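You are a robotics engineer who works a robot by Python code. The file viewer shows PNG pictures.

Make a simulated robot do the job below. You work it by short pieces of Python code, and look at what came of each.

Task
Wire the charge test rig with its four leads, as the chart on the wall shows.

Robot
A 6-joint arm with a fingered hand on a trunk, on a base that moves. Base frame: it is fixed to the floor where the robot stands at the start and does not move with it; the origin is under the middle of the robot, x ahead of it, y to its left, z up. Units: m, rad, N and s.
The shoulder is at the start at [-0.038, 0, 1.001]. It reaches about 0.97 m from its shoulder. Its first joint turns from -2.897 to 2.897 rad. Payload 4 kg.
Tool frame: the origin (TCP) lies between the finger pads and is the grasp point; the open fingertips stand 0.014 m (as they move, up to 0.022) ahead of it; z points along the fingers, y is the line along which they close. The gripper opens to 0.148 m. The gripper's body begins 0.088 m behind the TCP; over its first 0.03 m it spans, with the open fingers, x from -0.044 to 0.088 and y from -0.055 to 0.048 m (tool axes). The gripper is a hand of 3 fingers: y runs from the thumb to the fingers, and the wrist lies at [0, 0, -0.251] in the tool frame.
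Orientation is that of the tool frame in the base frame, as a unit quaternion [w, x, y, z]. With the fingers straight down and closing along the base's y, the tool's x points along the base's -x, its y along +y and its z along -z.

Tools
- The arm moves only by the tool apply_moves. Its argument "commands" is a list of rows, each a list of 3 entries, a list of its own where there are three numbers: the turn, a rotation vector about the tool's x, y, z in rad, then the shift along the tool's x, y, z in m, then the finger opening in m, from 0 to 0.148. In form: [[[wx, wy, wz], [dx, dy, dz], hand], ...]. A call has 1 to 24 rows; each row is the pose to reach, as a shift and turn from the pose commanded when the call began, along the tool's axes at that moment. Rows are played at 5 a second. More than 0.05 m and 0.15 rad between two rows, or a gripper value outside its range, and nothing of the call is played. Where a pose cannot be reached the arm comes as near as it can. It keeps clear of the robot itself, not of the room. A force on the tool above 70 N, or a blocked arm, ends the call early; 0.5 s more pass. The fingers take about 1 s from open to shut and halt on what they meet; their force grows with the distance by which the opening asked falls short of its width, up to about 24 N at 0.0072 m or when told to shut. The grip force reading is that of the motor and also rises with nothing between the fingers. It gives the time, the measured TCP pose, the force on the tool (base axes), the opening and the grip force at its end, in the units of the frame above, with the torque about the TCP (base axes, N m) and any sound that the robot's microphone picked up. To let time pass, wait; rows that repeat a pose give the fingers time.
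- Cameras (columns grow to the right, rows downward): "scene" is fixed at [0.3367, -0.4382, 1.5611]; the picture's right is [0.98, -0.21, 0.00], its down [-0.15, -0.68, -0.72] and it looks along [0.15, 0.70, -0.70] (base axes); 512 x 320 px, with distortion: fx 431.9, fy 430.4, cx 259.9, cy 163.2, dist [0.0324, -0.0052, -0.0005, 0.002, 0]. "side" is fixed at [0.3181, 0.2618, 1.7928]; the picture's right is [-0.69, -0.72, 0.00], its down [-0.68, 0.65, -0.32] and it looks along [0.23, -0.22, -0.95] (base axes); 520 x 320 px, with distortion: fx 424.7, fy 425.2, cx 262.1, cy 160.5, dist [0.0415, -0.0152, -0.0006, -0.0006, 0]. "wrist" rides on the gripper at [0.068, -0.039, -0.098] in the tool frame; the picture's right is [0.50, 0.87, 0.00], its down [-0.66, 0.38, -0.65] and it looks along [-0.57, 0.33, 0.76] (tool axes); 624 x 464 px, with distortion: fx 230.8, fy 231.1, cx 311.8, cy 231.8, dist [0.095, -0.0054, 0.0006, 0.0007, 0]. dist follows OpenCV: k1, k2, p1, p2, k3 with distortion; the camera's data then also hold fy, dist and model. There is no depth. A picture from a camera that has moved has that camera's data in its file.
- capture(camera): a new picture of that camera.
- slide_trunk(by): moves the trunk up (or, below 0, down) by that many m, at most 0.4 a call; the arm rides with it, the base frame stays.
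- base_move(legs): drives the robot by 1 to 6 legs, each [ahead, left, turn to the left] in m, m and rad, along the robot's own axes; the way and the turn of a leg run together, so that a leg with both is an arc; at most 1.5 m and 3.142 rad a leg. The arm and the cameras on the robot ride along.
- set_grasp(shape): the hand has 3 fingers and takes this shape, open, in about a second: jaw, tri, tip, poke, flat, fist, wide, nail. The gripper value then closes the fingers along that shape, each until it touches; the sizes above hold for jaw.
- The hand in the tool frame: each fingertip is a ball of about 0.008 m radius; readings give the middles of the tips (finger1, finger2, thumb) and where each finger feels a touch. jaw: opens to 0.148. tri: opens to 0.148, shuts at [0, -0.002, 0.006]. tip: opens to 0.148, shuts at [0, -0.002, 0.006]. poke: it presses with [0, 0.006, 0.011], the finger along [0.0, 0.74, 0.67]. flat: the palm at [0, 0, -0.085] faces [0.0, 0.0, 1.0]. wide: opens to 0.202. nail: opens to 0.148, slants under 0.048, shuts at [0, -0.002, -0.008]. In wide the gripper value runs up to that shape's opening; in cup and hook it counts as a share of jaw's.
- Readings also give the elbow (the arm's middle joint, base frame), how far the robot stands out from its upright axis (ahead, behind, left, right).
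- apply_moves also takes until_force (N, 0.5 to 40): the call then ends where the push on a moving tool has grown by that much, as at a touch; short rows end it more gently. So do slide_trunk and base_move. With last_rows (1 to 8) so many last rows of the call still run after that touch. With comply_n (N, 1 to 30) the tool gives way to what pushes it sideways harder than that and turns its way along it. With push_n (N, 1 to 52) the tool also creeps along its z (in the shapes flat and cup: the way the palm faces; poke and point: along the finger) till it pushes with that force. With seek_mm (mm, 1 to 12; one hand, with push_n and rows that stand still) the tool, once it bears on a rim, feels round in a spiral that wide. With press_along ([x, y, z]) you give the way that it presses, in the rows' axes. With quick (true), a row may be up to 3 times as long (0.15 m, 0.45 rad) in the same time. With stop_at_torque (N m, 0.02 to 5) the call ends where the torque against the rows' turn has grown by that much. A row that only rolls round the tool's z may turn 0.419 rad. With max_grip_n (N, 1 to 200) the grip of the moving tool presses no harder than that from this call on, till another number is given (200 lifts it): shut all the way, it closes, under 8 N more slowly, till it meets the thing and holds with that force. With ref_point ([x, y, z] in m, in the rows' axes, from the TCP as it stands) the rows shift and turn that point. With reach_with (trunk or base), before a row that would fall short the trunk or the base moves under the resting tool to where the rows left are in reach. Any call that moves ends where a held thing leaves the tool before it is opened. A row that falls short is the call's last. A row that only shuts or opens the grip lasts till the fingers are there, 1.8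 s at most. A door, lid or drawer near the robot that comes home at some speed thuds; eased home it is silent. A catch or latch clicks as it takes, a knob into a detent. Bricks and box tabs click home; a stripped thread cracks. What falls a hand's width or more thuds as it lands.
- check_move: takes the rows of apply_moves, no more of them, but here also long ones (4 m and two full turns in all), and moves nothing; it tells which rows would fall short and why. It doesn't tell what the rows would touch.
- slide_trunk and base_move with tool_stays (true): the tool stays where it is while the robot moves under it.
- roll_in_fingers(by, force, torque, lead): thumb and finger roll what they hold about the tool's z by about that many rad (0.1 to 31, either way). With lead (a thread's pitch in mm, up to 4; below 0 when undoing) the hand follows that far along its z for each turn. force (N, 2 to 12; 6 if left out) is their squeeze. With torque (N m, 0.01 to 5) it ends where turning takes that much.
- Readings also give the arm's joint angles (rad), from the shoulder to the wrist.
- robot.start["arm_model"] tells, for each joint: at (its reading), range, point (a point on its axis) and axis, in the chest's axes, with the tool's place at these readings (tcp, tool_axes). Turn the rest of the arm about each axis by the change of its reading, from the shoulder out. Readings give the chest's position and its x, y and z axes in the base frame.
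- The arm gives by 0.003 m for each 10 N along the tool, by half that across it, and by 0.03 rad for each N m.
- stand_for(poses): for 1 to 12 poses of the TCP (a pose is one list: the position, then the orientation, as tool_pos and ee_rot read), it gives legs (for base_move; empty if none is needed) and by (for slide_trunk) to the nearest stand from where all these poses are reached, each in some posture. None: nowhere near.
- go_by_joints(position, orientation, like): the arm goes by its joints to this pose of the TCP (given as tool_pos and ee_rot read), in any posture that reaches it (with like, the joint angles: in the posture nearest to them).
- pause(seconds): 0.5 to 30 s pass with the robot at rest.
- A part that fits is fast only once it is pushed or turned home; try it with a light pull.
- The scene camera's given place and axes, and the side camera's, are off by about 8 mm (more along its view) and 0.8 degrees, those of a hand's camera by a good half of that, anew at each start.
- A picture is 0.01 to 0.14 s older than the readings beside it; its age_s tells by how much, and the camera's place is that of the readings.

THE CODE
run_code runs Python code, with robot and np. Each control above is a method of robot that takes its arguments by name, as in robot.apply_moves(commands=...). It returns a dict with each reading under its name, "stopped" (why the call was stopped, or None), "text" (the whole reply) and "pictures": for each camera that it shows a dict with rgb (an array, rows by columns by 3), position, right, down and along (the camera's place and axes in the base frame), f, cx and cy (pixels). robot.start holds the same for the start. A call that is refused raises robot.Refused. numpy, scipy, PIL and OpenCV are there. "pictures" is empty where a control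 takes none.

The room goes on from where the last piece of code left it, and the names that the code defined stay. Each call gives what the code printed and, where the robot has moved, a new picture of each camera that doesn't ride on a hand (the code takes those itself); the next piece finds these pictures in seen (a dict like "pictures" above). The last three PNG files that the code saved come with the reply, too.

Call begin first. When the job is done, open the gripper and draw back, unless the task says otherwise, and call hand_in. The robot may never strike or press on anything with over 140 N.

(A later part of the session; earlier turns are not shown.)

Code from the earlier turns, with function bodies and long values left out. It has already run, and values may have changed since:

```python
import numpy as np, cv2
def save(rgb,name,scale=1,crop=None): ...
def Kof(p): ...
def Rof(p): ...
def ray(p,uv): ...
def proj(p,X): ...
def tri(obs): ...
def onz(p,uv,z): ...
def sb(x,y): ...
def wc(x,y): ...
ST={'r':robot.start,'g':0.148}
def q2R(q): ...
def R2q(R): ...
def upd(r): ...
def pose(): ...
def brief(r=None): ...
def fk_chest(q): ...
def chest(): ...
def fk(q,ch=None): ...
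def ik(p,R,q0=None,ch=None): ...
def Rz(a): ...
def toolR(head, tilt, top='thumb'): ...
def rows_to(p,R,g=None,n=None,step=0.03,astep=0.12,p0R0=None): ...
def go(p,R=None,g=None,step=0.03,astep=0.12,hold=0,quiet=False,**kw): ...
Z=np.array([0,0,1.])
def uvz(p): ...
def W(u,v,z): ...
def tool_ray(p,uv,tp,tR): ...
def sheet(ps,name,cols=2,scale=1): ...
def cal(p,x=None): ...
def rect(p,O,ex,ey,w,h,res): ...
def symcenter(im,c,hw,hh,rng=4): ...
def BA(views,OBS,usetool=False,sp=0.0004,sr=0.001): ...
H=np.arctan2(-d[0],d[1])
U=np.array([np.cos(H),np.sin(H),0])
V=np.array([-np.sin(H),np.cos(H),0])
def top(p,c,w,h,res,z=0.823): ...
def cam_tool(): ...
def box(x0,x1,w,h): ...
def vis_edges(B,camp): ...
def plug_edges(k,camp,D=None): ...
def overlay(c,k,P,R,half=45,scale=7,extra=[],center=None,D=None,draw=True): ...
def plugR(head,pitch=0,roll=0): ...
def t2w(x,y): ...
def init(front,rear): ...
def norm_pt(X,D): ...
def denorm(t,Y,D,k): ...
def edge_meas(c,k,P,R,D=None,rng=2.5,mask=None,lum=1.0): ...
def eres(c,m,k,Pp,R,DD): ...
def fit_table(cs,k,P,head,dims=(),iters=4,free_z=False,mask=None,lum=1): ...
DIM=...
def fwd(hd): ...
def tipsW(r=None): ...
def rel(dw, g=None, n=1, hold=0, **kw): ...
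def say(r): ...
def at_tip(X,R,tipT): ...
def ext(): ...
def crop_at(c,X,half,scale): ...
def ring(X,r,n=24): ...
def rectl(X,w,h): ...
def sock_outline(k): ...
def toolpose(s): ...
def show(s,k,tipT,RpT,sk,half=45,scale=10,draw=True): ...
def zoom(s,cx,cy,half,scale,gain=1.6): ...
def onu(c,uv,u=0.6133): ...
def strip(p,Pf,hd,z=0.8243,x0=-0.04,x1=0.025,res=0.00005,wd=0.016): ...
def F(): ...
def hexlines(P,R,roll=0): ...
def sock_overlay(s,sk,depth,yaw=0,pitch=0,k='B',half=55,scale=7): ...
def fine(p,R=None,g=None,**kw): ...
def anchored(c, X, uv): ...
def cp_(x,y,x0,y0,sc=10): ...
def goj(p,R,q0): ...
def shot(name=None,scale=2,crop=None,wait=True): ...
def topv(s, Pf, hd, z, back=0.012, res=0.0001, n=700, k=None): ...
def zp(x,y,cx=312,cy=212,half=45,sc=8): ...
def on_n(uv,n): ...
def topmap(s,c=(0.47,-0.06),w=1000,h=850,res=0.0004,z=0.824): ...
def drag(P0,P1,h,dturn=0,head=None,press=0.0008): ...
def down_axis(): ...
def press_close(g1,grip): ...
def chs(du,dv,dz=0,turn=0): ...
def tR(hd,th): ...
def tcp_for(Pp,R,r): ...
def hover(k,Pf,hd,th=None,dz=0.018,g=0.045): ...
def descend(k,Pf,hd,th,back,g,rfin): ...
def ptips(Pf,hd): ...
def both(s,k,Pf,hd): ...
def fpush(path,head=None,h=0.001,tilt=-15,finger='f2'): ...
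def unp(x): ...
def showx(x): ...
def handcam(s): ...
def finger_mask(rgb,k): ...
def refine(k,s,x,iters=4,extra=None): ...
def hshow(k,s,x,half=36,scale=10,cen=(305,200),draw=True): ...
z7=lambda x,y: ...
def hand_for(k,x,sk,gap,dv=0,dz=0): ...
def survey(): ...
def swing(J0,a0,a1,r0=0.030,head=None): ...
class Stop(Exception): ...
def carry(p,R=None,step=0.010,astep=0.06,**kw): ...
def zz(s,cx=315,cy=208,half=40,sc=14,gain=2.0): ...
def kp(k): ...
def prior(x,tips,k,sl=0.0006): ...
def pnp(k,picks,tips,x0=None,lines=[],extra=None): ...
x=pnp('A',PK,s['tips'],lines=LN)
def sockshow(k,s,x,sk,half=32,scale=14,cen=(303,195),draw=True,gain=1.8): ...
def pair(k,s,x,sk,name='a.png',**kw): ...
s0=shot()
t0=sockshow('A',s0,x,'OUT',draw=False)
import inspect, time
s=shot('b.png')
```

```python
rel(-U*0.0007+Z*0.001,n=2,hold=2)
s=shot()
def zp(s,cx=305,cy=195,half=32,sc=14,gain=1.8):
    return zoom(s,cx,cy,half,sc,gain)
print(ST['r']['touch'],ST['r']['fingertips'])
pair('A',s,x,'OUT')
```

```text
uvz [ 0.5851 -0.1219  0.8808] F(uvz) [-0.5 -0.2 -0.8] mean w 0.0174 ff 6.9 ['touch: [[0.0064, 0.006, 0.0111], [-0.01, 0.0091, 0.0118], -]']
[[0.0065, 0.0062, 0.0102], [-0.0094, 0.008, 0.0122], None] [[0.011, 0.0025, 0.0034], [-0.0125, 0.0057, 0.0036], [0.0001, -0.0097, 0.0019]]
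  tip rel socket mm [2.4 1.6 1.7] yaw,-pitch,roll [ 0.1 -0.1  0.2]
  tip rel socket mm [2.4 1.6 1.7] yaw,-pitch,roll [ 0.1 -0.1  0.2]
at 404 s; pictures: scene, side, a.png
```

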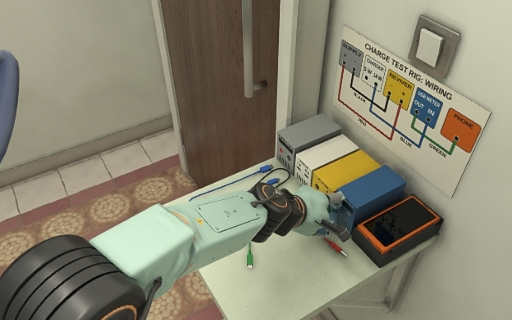

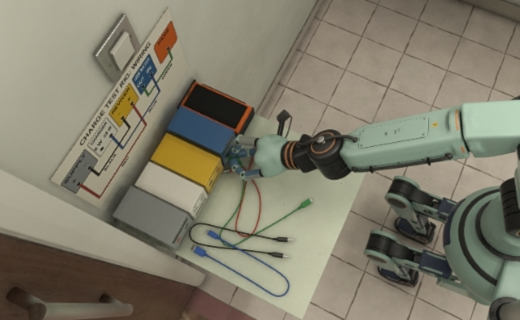

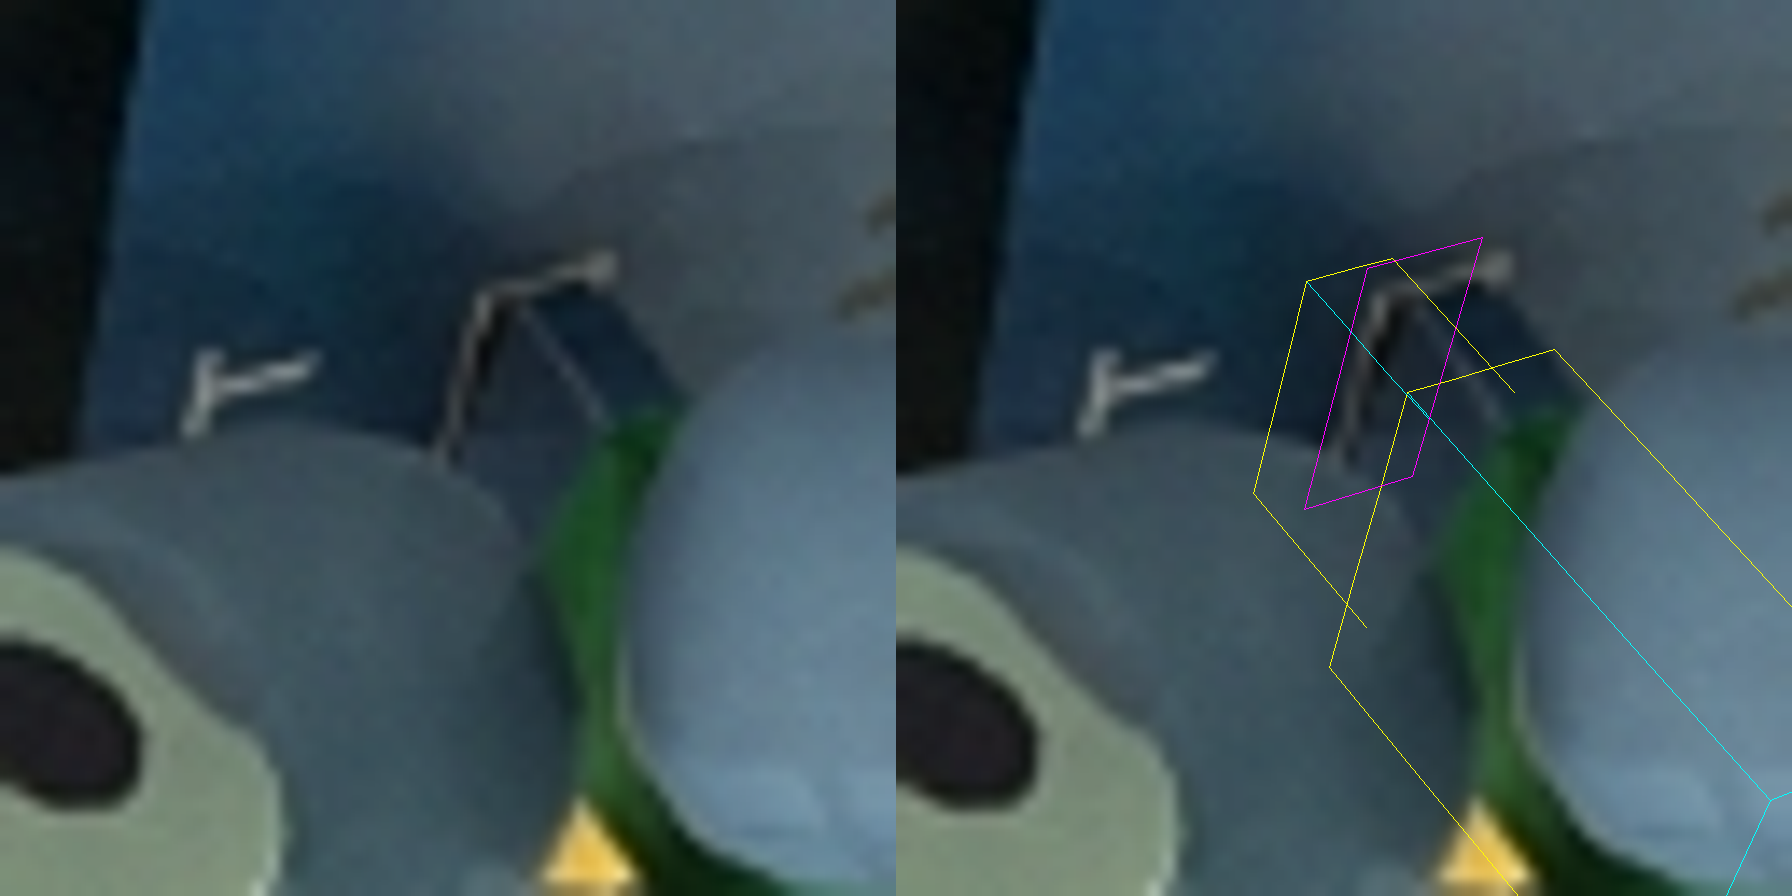

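```python
rel(Z*0.0004,n=1,hold=1)
for i in range(2):
    rel(U*0.001,n=2,hold=3)
s=shot()
print(ST['r']['touch'],ST['r']['fingertips'])
pair('A',s,x,'OUT')
```

```text
uvz [ 0.5851 -0.1219  0.8808] F(uvz) [-0.6 -0.1  0. ]  w 0.0174 ff 6.7 ['touch: [[0.0074, 0.0062, 0.0112], [-0.0088, 0.0096, 0.0113], -]']
  uvz [ 0.5873 -0.1216  0.8817] F(uvz) [-1.1 -0.4  0.2] mean w 0.0174 ff 7.4 ['touch: [[0.0076, 0.0057, 0.0117], [-0.0087, 0.0094, 0.014], -]']
  uvz [ 0.5879 -0.1203  0.8804] F(uvz) [-0.1 -0.1 -0. ] mean w 0.0117 ff 0.0 []
Traceback (most recent call last):
  File "code81", line 5, in <module>
    print(ST['r']['touch'],ST['r']['fingertips'])
          ~~~~~~~^^^^^^^^^
KeyError: 'touch'
at 407 s; pictures: scene, side
```

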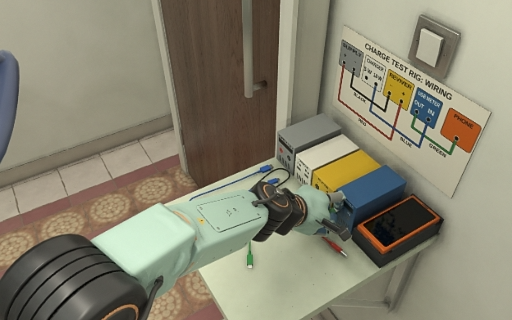

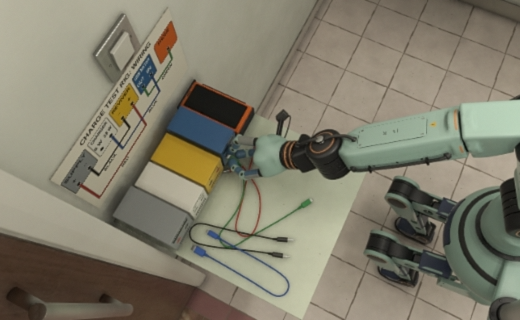

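```python
s=shot('b.png')
pair('A',s,x,'OUT')
```

```text
tip rel socket mm [5.5 2.2 1.6] yaw,-pitch,roll [ 0.1 -0.2  0.2]
  tip rel socket mm [5.5 2.2 1.6] yaw,-pitch,roll [ 0.1 -0.2  0.2]
at 408 s; pictures: scene, side, b.png, a.png
```

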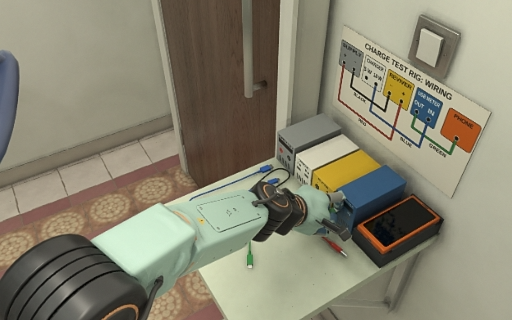

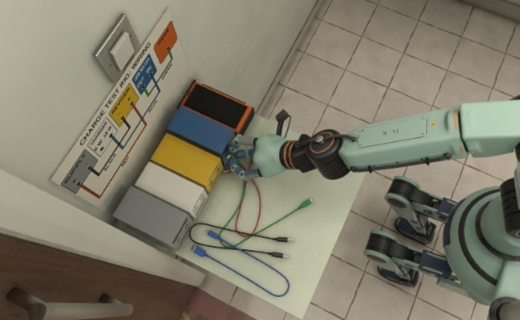

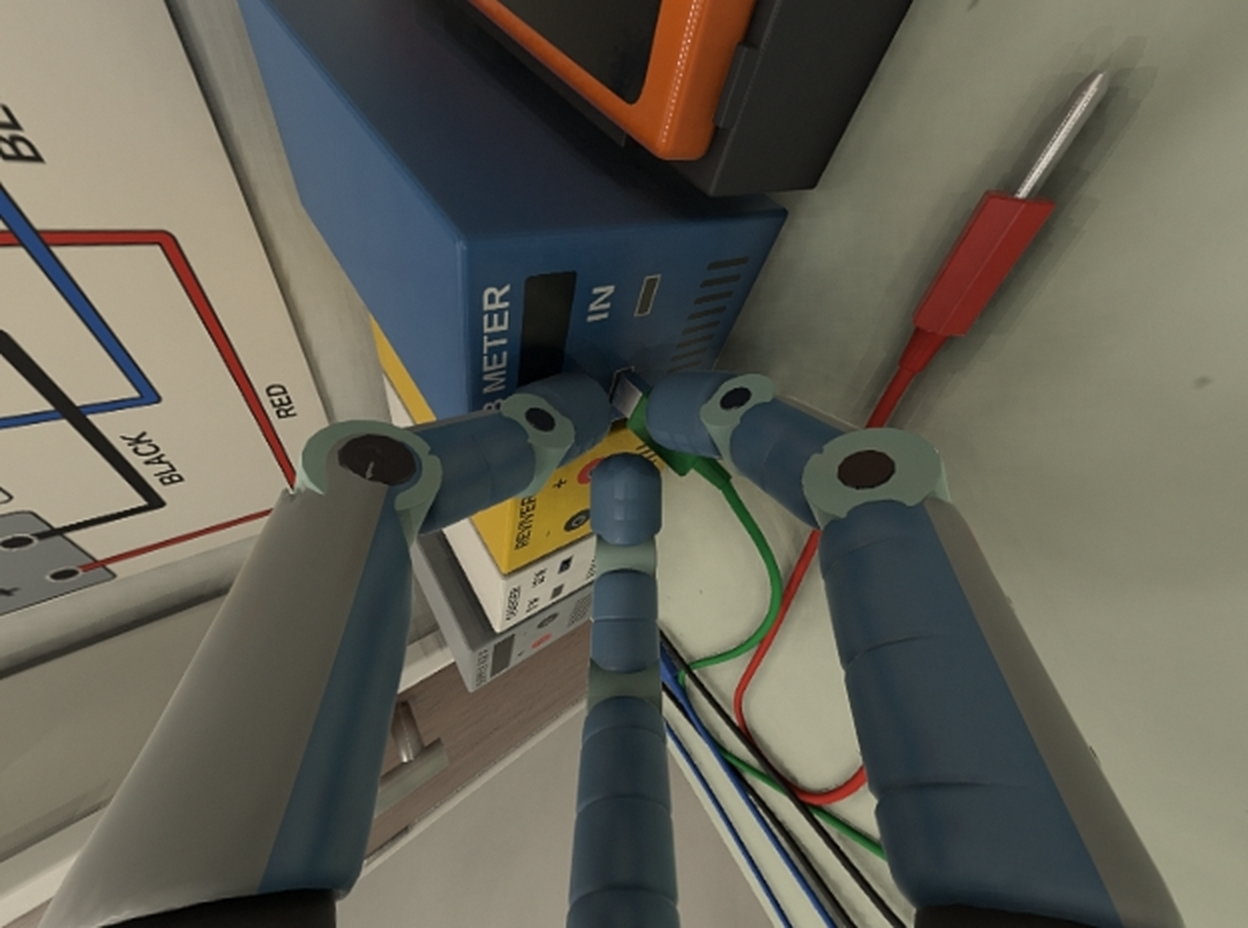

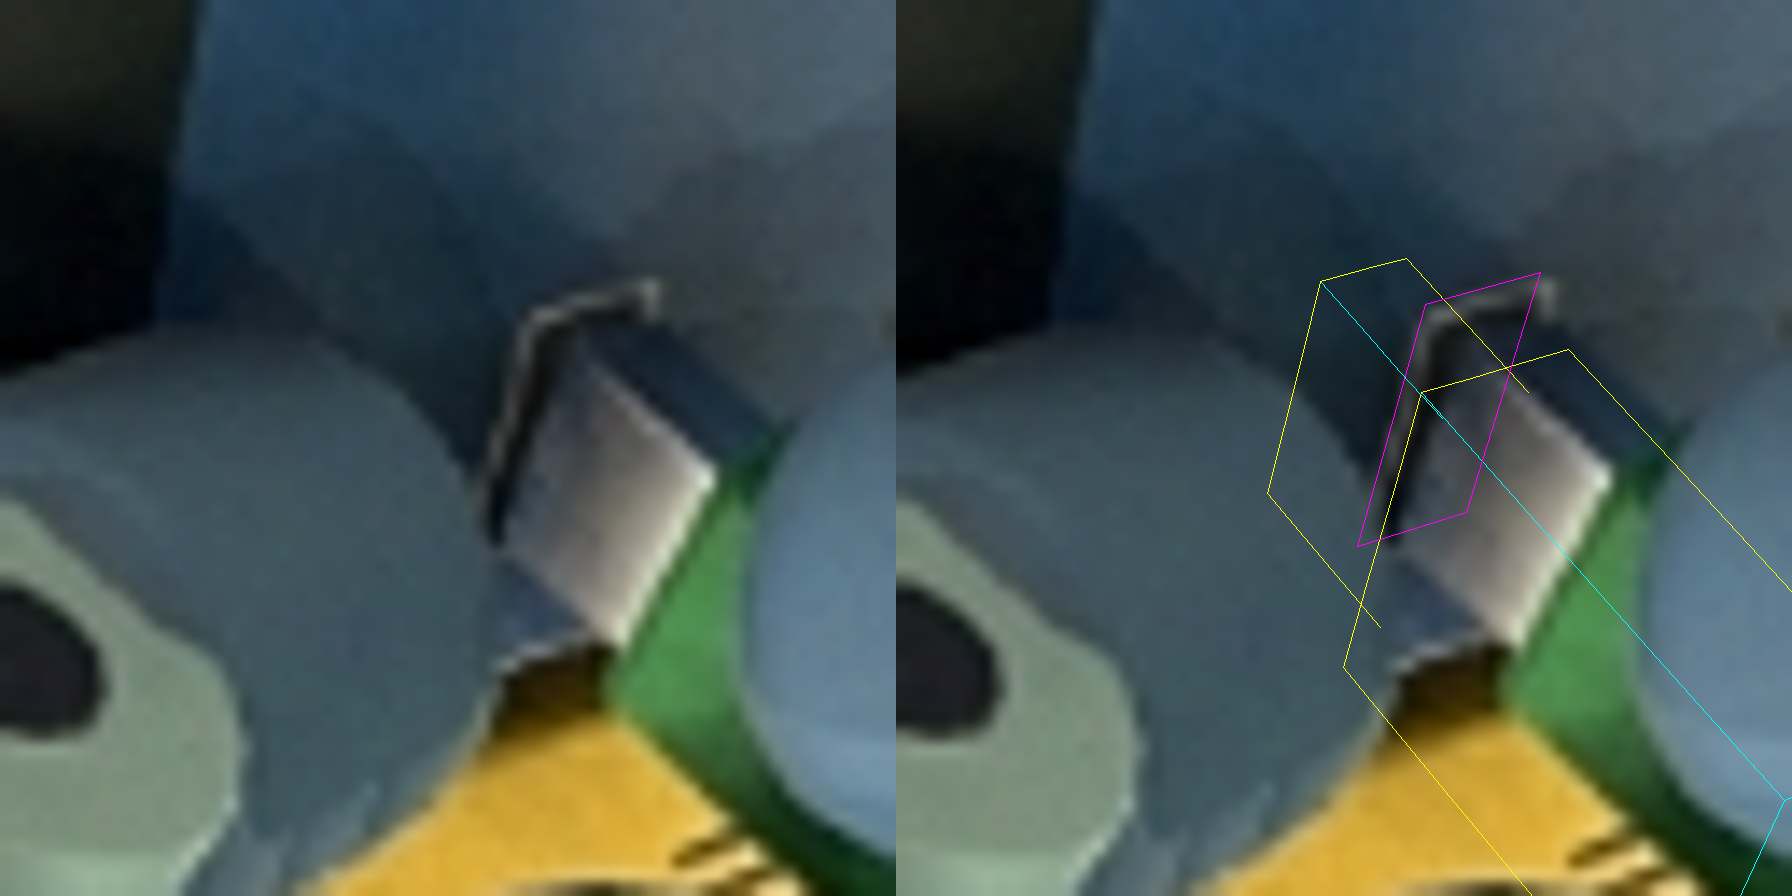

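```python
s0=s
rel(Z*0.012-U*0.004,n=4,hold=1)
s1=shot()
rel(Z*0.004-U*0.004,g=0.06,n=3,hold=3)
s2=shot('b.png')
sheet([zoom(s1,335,205,45,10,1.6),zoom(s2,340,205,45,10,1.6)],'a.png')
```

```text
uvz [ 0.585  -0.1206  0.8924] F(uvz) [-0.7 -0.5  0.4]  w 0.0117 ff 0.1 []
  uvz [ 0.5804 -0.121   0.8973] F(uvz) [ 0.5 -0.2  0.2] mean w 0.0598 ff 0.0 []
at 411 s; pictures: scene, side, b.png, a.png
```

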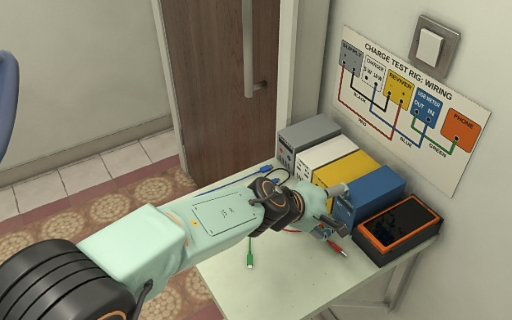

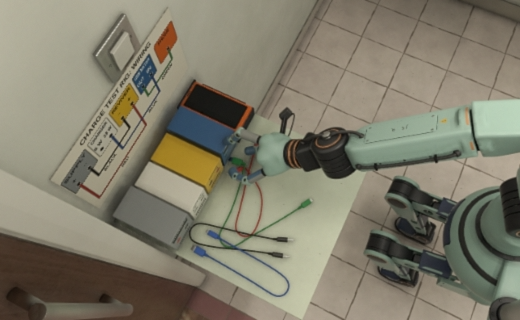

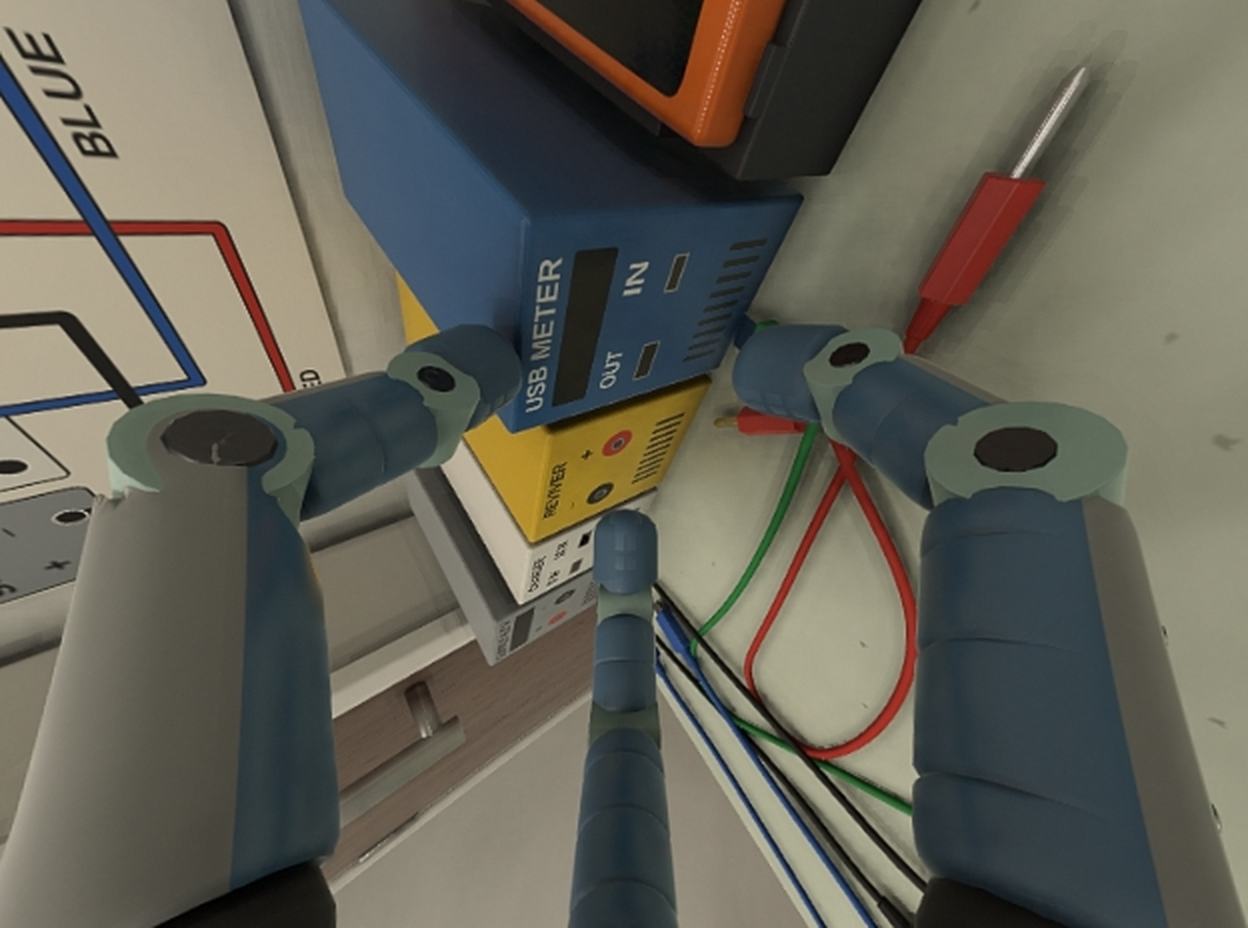

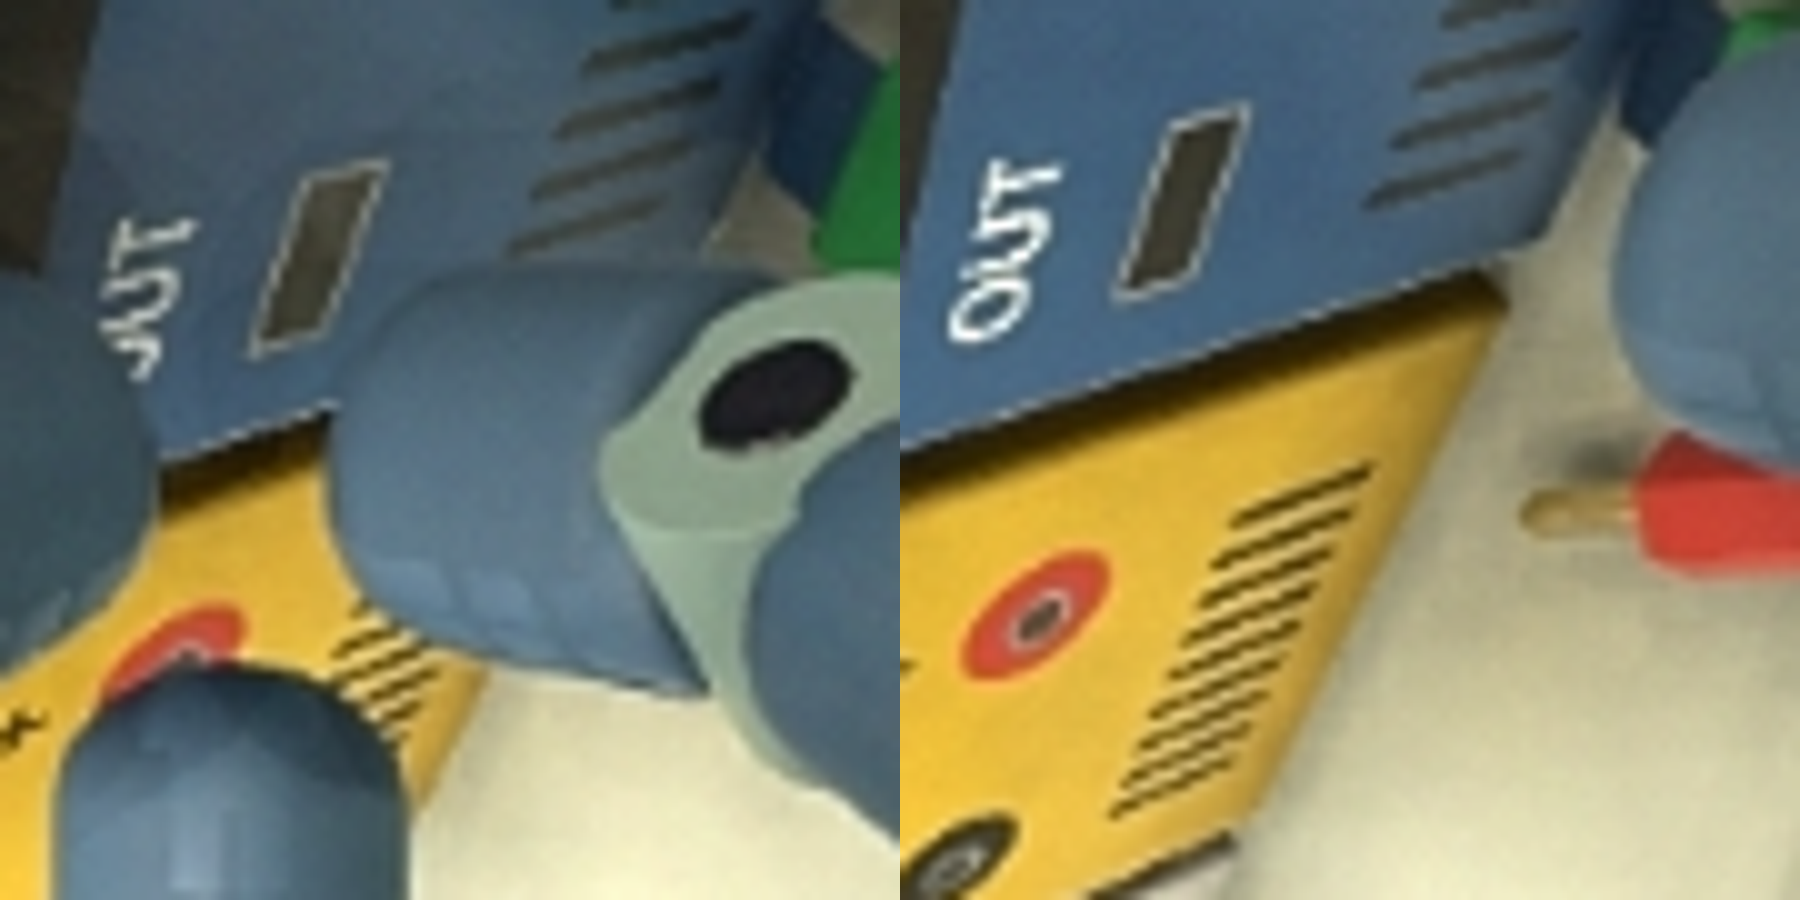

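```python
rel(Z*0.02-U*0.02,g=0.10,n=3)
survey()
```

```text
  uvz [ 0.5609 -0.12    0.9169] F(uvz) [ 0.2 -0.2 -0.7]  w 0.0979 ff 0.0 []
at 419 s; pictures: scene, side, a.png
```

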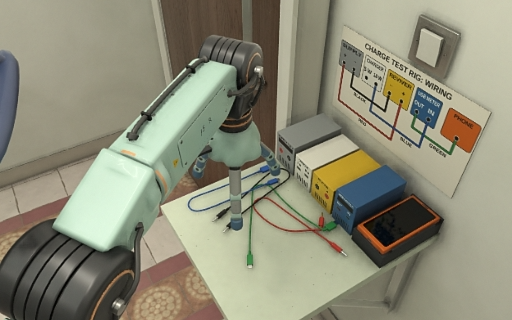

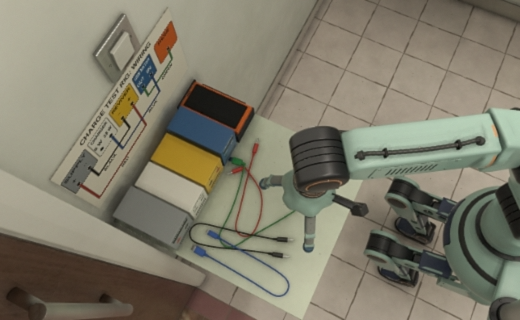

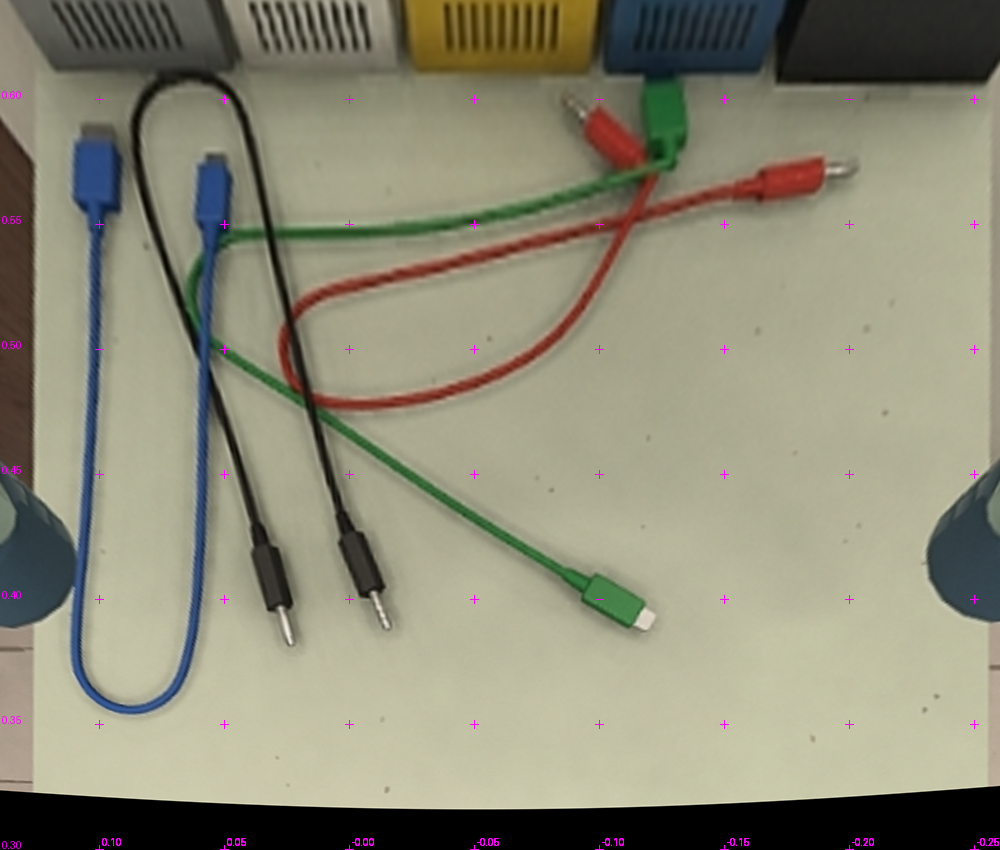

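```python
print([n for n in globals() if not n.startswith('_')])
fpush([(0.590,-0.176),(0.50,-0.176)],finger='thumb')
sv=survey()
```

```text
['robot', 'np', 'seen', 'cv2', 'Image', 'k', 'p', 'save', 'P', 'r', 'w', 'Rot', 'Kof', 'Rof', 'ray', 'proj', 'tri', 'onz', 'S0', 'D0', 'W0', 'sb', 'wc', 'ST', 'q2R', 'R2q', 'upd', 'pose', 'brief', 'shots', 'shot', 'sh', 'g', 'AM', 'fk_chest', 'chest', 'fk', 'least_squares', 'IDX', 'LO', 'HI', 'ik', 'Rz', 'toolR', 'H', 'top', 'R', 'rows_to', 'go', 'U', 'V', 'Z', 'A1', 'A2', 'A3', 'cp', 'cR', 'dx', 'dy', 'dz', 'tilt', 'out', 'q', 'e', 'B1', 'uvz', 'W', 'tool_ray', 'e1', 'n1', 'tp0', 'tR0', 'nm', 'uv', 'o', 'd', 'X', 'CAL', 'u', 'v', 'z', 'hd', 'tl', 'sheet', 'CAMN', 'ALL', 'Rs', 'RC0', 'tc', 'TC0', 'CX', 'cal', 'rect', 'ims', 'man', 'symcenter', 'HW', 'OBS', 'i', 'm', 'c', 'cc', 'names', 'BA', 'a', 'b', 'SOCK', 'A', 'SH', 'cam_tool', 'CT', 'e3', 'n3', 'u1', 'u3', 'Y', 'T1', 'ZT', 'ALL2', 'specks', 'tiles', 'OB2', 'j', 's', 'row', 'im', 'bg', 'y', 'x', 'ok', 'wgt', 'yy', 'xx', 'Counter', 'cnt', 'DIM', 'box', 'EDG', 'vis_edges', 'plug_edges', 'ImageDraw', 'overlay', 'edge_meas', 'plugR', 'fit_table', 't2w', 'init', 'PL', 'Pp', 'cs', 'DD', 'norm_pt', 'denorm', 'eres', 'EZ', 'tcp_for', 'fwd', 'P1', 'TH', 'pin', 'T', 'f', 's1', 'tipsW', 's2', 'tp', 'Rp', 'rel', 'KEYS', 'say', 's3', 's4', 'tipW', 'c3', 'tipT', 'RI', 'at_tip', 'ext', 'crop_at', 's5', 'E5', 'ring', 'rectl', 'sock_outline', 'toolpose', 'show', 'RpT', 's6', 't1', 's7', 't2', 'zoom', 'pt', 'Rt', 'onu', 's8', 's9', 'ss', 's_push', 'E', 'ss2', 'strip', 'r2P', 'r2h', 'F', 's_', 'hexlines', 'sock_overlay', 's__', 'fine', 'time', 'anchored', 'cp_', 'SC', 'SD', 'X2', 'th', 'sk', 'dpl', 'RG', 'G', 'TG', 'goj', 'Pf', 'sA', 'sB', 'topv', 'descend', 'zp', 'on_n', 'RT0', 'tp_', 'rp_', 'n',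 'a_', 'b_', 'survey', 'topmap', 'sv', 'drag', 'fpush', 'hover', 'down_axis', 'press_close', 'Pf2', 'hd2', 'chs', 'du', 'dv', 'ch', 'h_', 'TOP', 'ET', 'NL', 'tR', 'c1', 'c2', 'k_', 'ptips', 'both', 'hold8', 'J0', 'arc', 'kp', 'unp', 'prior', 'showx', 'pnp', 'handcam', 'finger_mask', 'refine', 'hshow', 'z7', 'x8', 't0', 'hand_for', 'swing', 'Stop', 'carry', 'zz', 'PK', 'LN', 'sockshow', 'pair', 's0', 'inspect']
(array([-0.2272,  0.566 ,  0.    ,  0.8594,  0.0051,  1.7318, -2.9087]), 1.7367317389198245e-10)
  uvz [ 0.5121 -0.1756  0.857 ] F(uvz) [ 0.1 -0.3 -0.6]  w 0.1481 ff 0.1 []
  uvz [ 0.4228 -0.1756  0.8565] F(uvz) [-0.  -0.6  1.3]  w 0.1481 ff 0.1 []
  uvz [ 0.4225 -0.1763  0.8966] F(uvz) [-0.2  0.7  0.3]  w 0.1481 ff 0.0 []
at 439 s; pictures: scene, side, a.png
```

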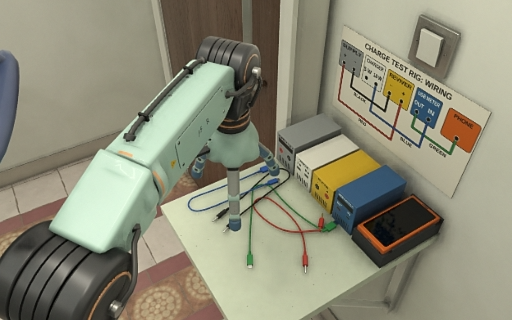

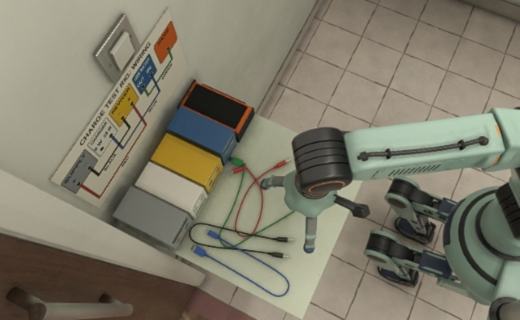

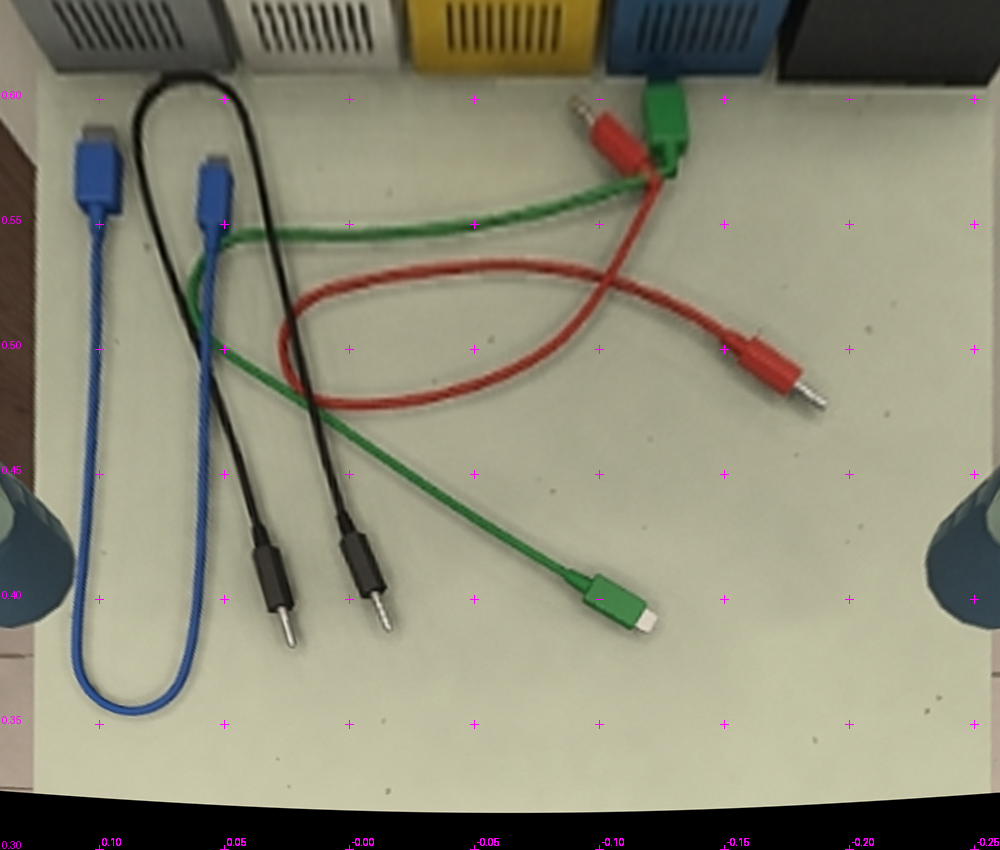

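```python
for s_,pts in [(s2,[(528/2-.25,220/2-.25),(510/2-.25,430/2-.25),(528/2-.25,540/2-.25)]),(s0,[(460/2-.25,241/2-.25),(503/2-.25,572/2-.25)])]:
    c=toolpose(s_)[0]
    for q in pts:
        o,d=ray(c,q);X=o+d*((0.6133-o@U)/(d@U));print(q,uvz(X))
print(uvz(topmap.f(722,333)),uvz(topmap.f(797,384)))
swing((0.507,-0.149),-160,-68)
sv=survey()
```

```text
(263.75, 109.75) [ 0.6133 -0.164   0.9113]
(254.75, 214.75) [ 0.6133 -0.1044  0.9123]
(263.75, 269.75) [ 0.6133 -0.0301  0.8998]
(229.75, 120.25) [ 0.6133 -0.1643  0.9113]
(251.25, 285.75) [ 0.6133 -0.0283  0.898 ]
[ 0.5066 -0.149   0.824 ] [ 0.4862 -0.179   0.824 ]
(array([-0.3148,  0.2297,  0.    ,  1.4495,  0.0064,  1.4774, -2.8224]), 1.0036091320798706e-08)
  uvz [ 0.4023 -0.1596  0.8573] F(uvz) [-0.3 -0.3 -0.2]  w 0.1481 ff 0.1 []
  uvz [ 0.4056 -0.1653  0.8586] F(uvz) [ 0.6  0.3 -0.9]  w 0.1481 ff 0.1 []
  uvz [ 0.4112 -0.1702  0.8592] F(uvz) [0.2 0.3 0. ]  w 0.1481 ff 0.0 []
  uvz [ 0.4176 -0.1756  0.8589] F(uvz) [-0.2 -0.   0.6]  w 0.1481 ff 0.1 []
  uvz [ 0.4257 -0.1774  0.8571] F(uvz) [-0.5  0.2  0.2]  w 0.1481 ff 0.0 []
  uvz [ 0.4324 -0.178   0.858 ] F(uvz) [-0.2  0.5 -0.2]  w 0.1481 ff 0.1 []
  uvz [ 0.4408 -0.1764  0.8573] F(uvz) [-0.5 -0.4  1.9]  w 0.1481 ff 0.0 []
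  uvz [ 0.441  -0.1759  0.8991] F(uvz) [-0.3  0.   0. ]  w 0.1481 ff 0.0 []
at 459 s; pictures: scene, side, a.png
```

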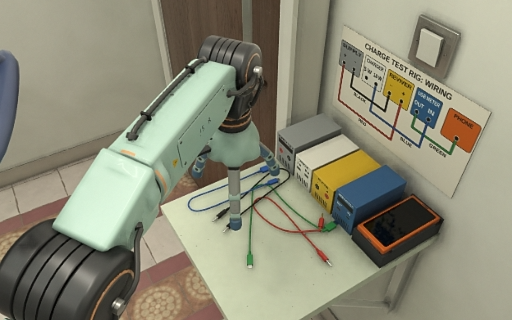

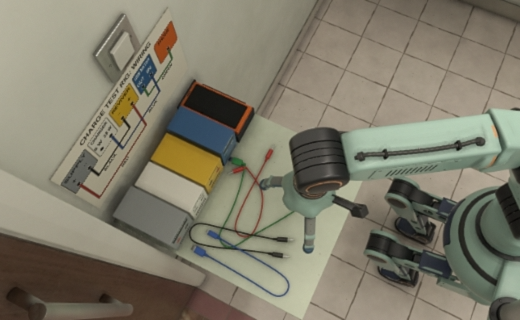

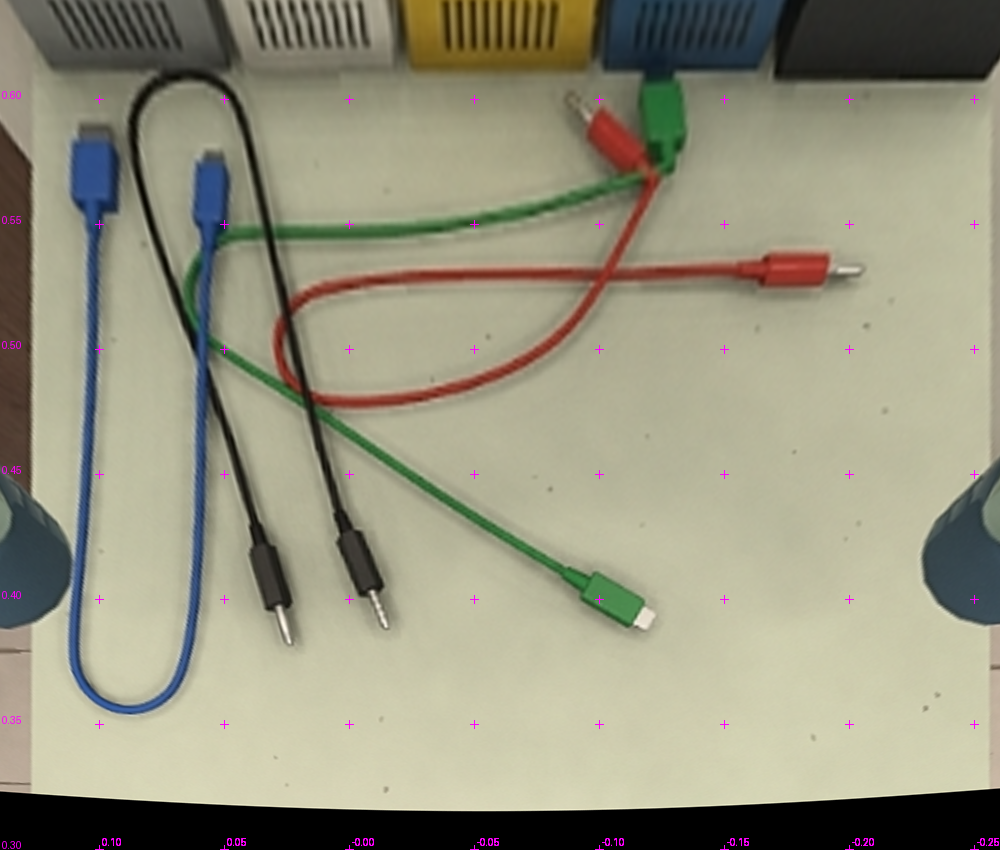

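```python
Pf=topmap.f(829,270);hd=H+np.radians(-90)
go(W(0.46,-0.12,0.95),tR(H-np.radians(80),np.radians(20)),g=0.06,quiet=True)
s=hover('B',Pf,hd)
Pf,hd,_=fit_table([toolpose(s)[0]],'B',Pf,hd,lum=0,mask=lambda X:X[0]>0)
sheet(both(s,'B',Pf,hd),'a.png');save(s['rgb'],'b.png',2)
```

```text
[-0.541, 0.728, 0.0, 0.791, -0.803, 1.826, -1.052]
B uvz [ 0.5327 -0.1935  0.8249] head-H -89.2 {} n 19 med 0.2
at 463 s; pictures: scene, side, a.png, b.png
```

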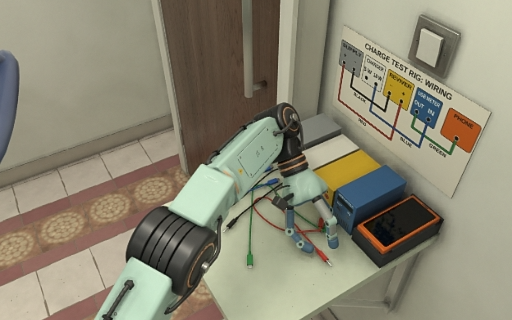

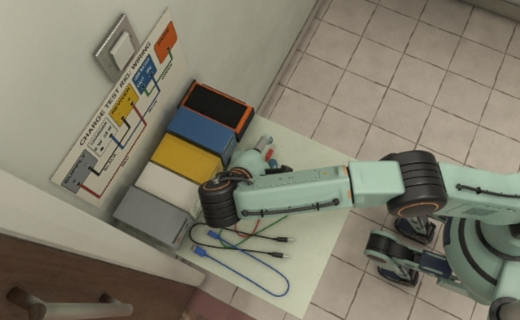

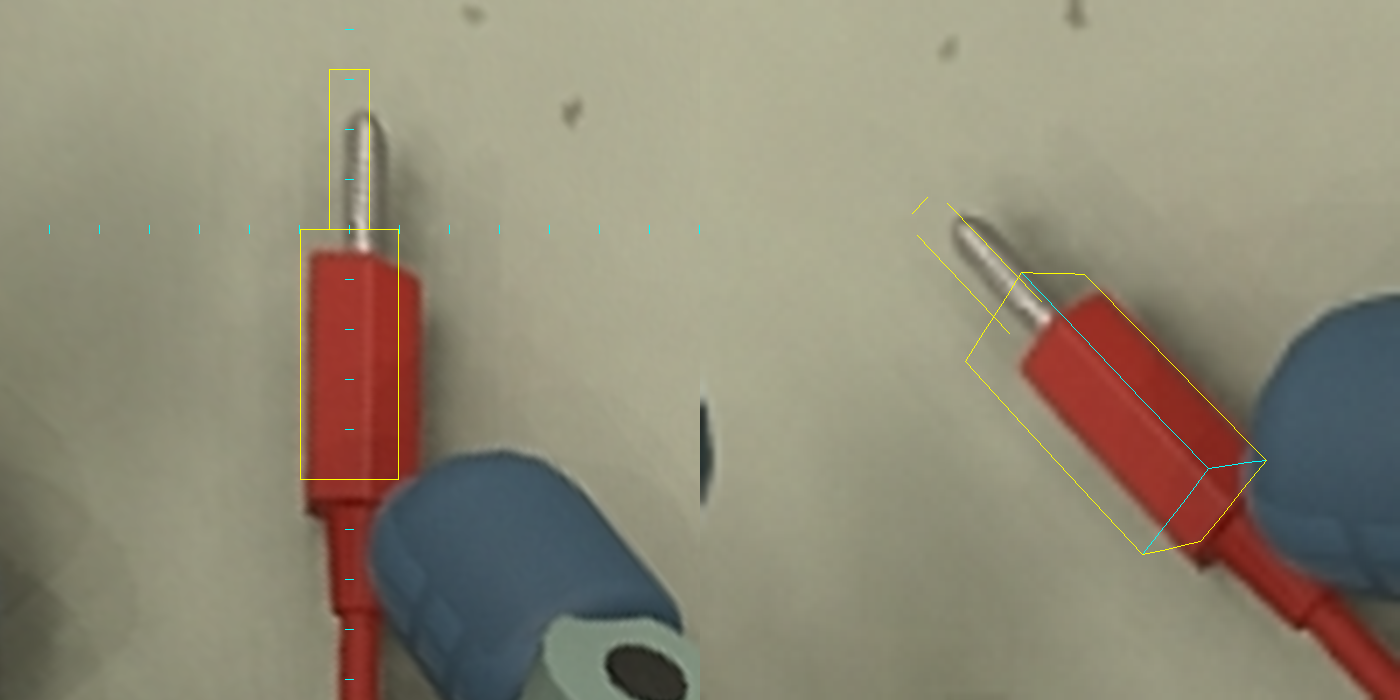

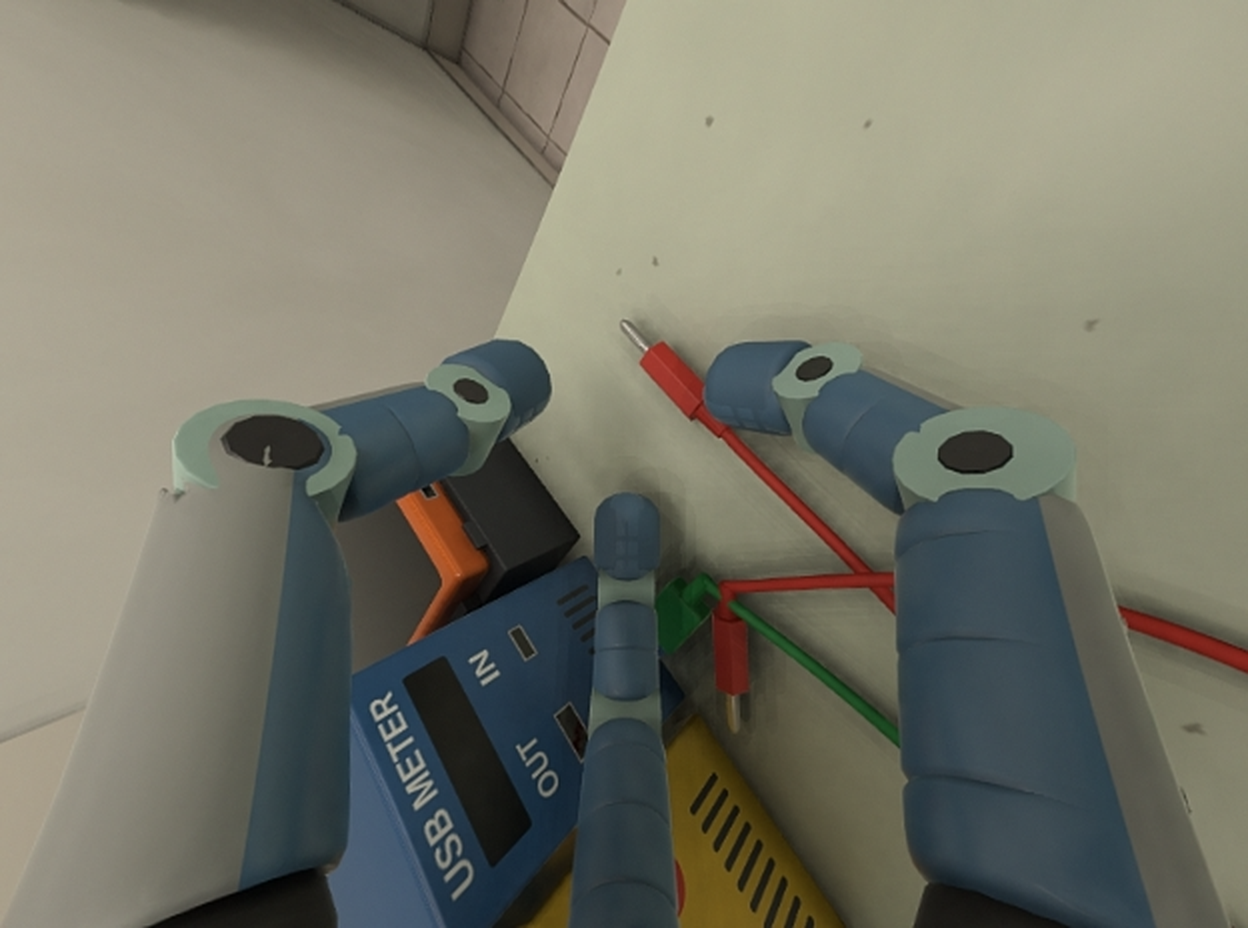

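```python
Pf=Pf-fwd(hd)*0.004-np.cross(Z,fwd(hd))*0.0015
Pf,hd,_=fit_table([toolpose(s)[0]],'B',Pf,hd,lum=0)
sheet(both(s,'B',Pf,hd),'a.png');save(zoom(s,272,345,45,10,2.5),'b.png')
print(DIM)
```

```text
B uvz [ 0.5296 -0.1885  0.8249] head-H -88.7 {} n 31 med 0.16 
{'B': {'L': 0.025, 'w': 0.0098, 'h': 0.0098, 'ml': 0.016, 'mw': 0.004, 'mh': 0.004}, 'A': {'L': 0.0238, 'w': 0.0157, 'h': 0.0076, 'ml': 0.009, 'mw': 0.012, 'mh': 0.0045}, 'C': {'L': 0.0235, 'w': 0.0108, 'h': 0.0066, 'ml': 0.006, 'mw': 0.0083, 'mh': 0.0026}}
at 463 s; pictures: a.png, b.png
```

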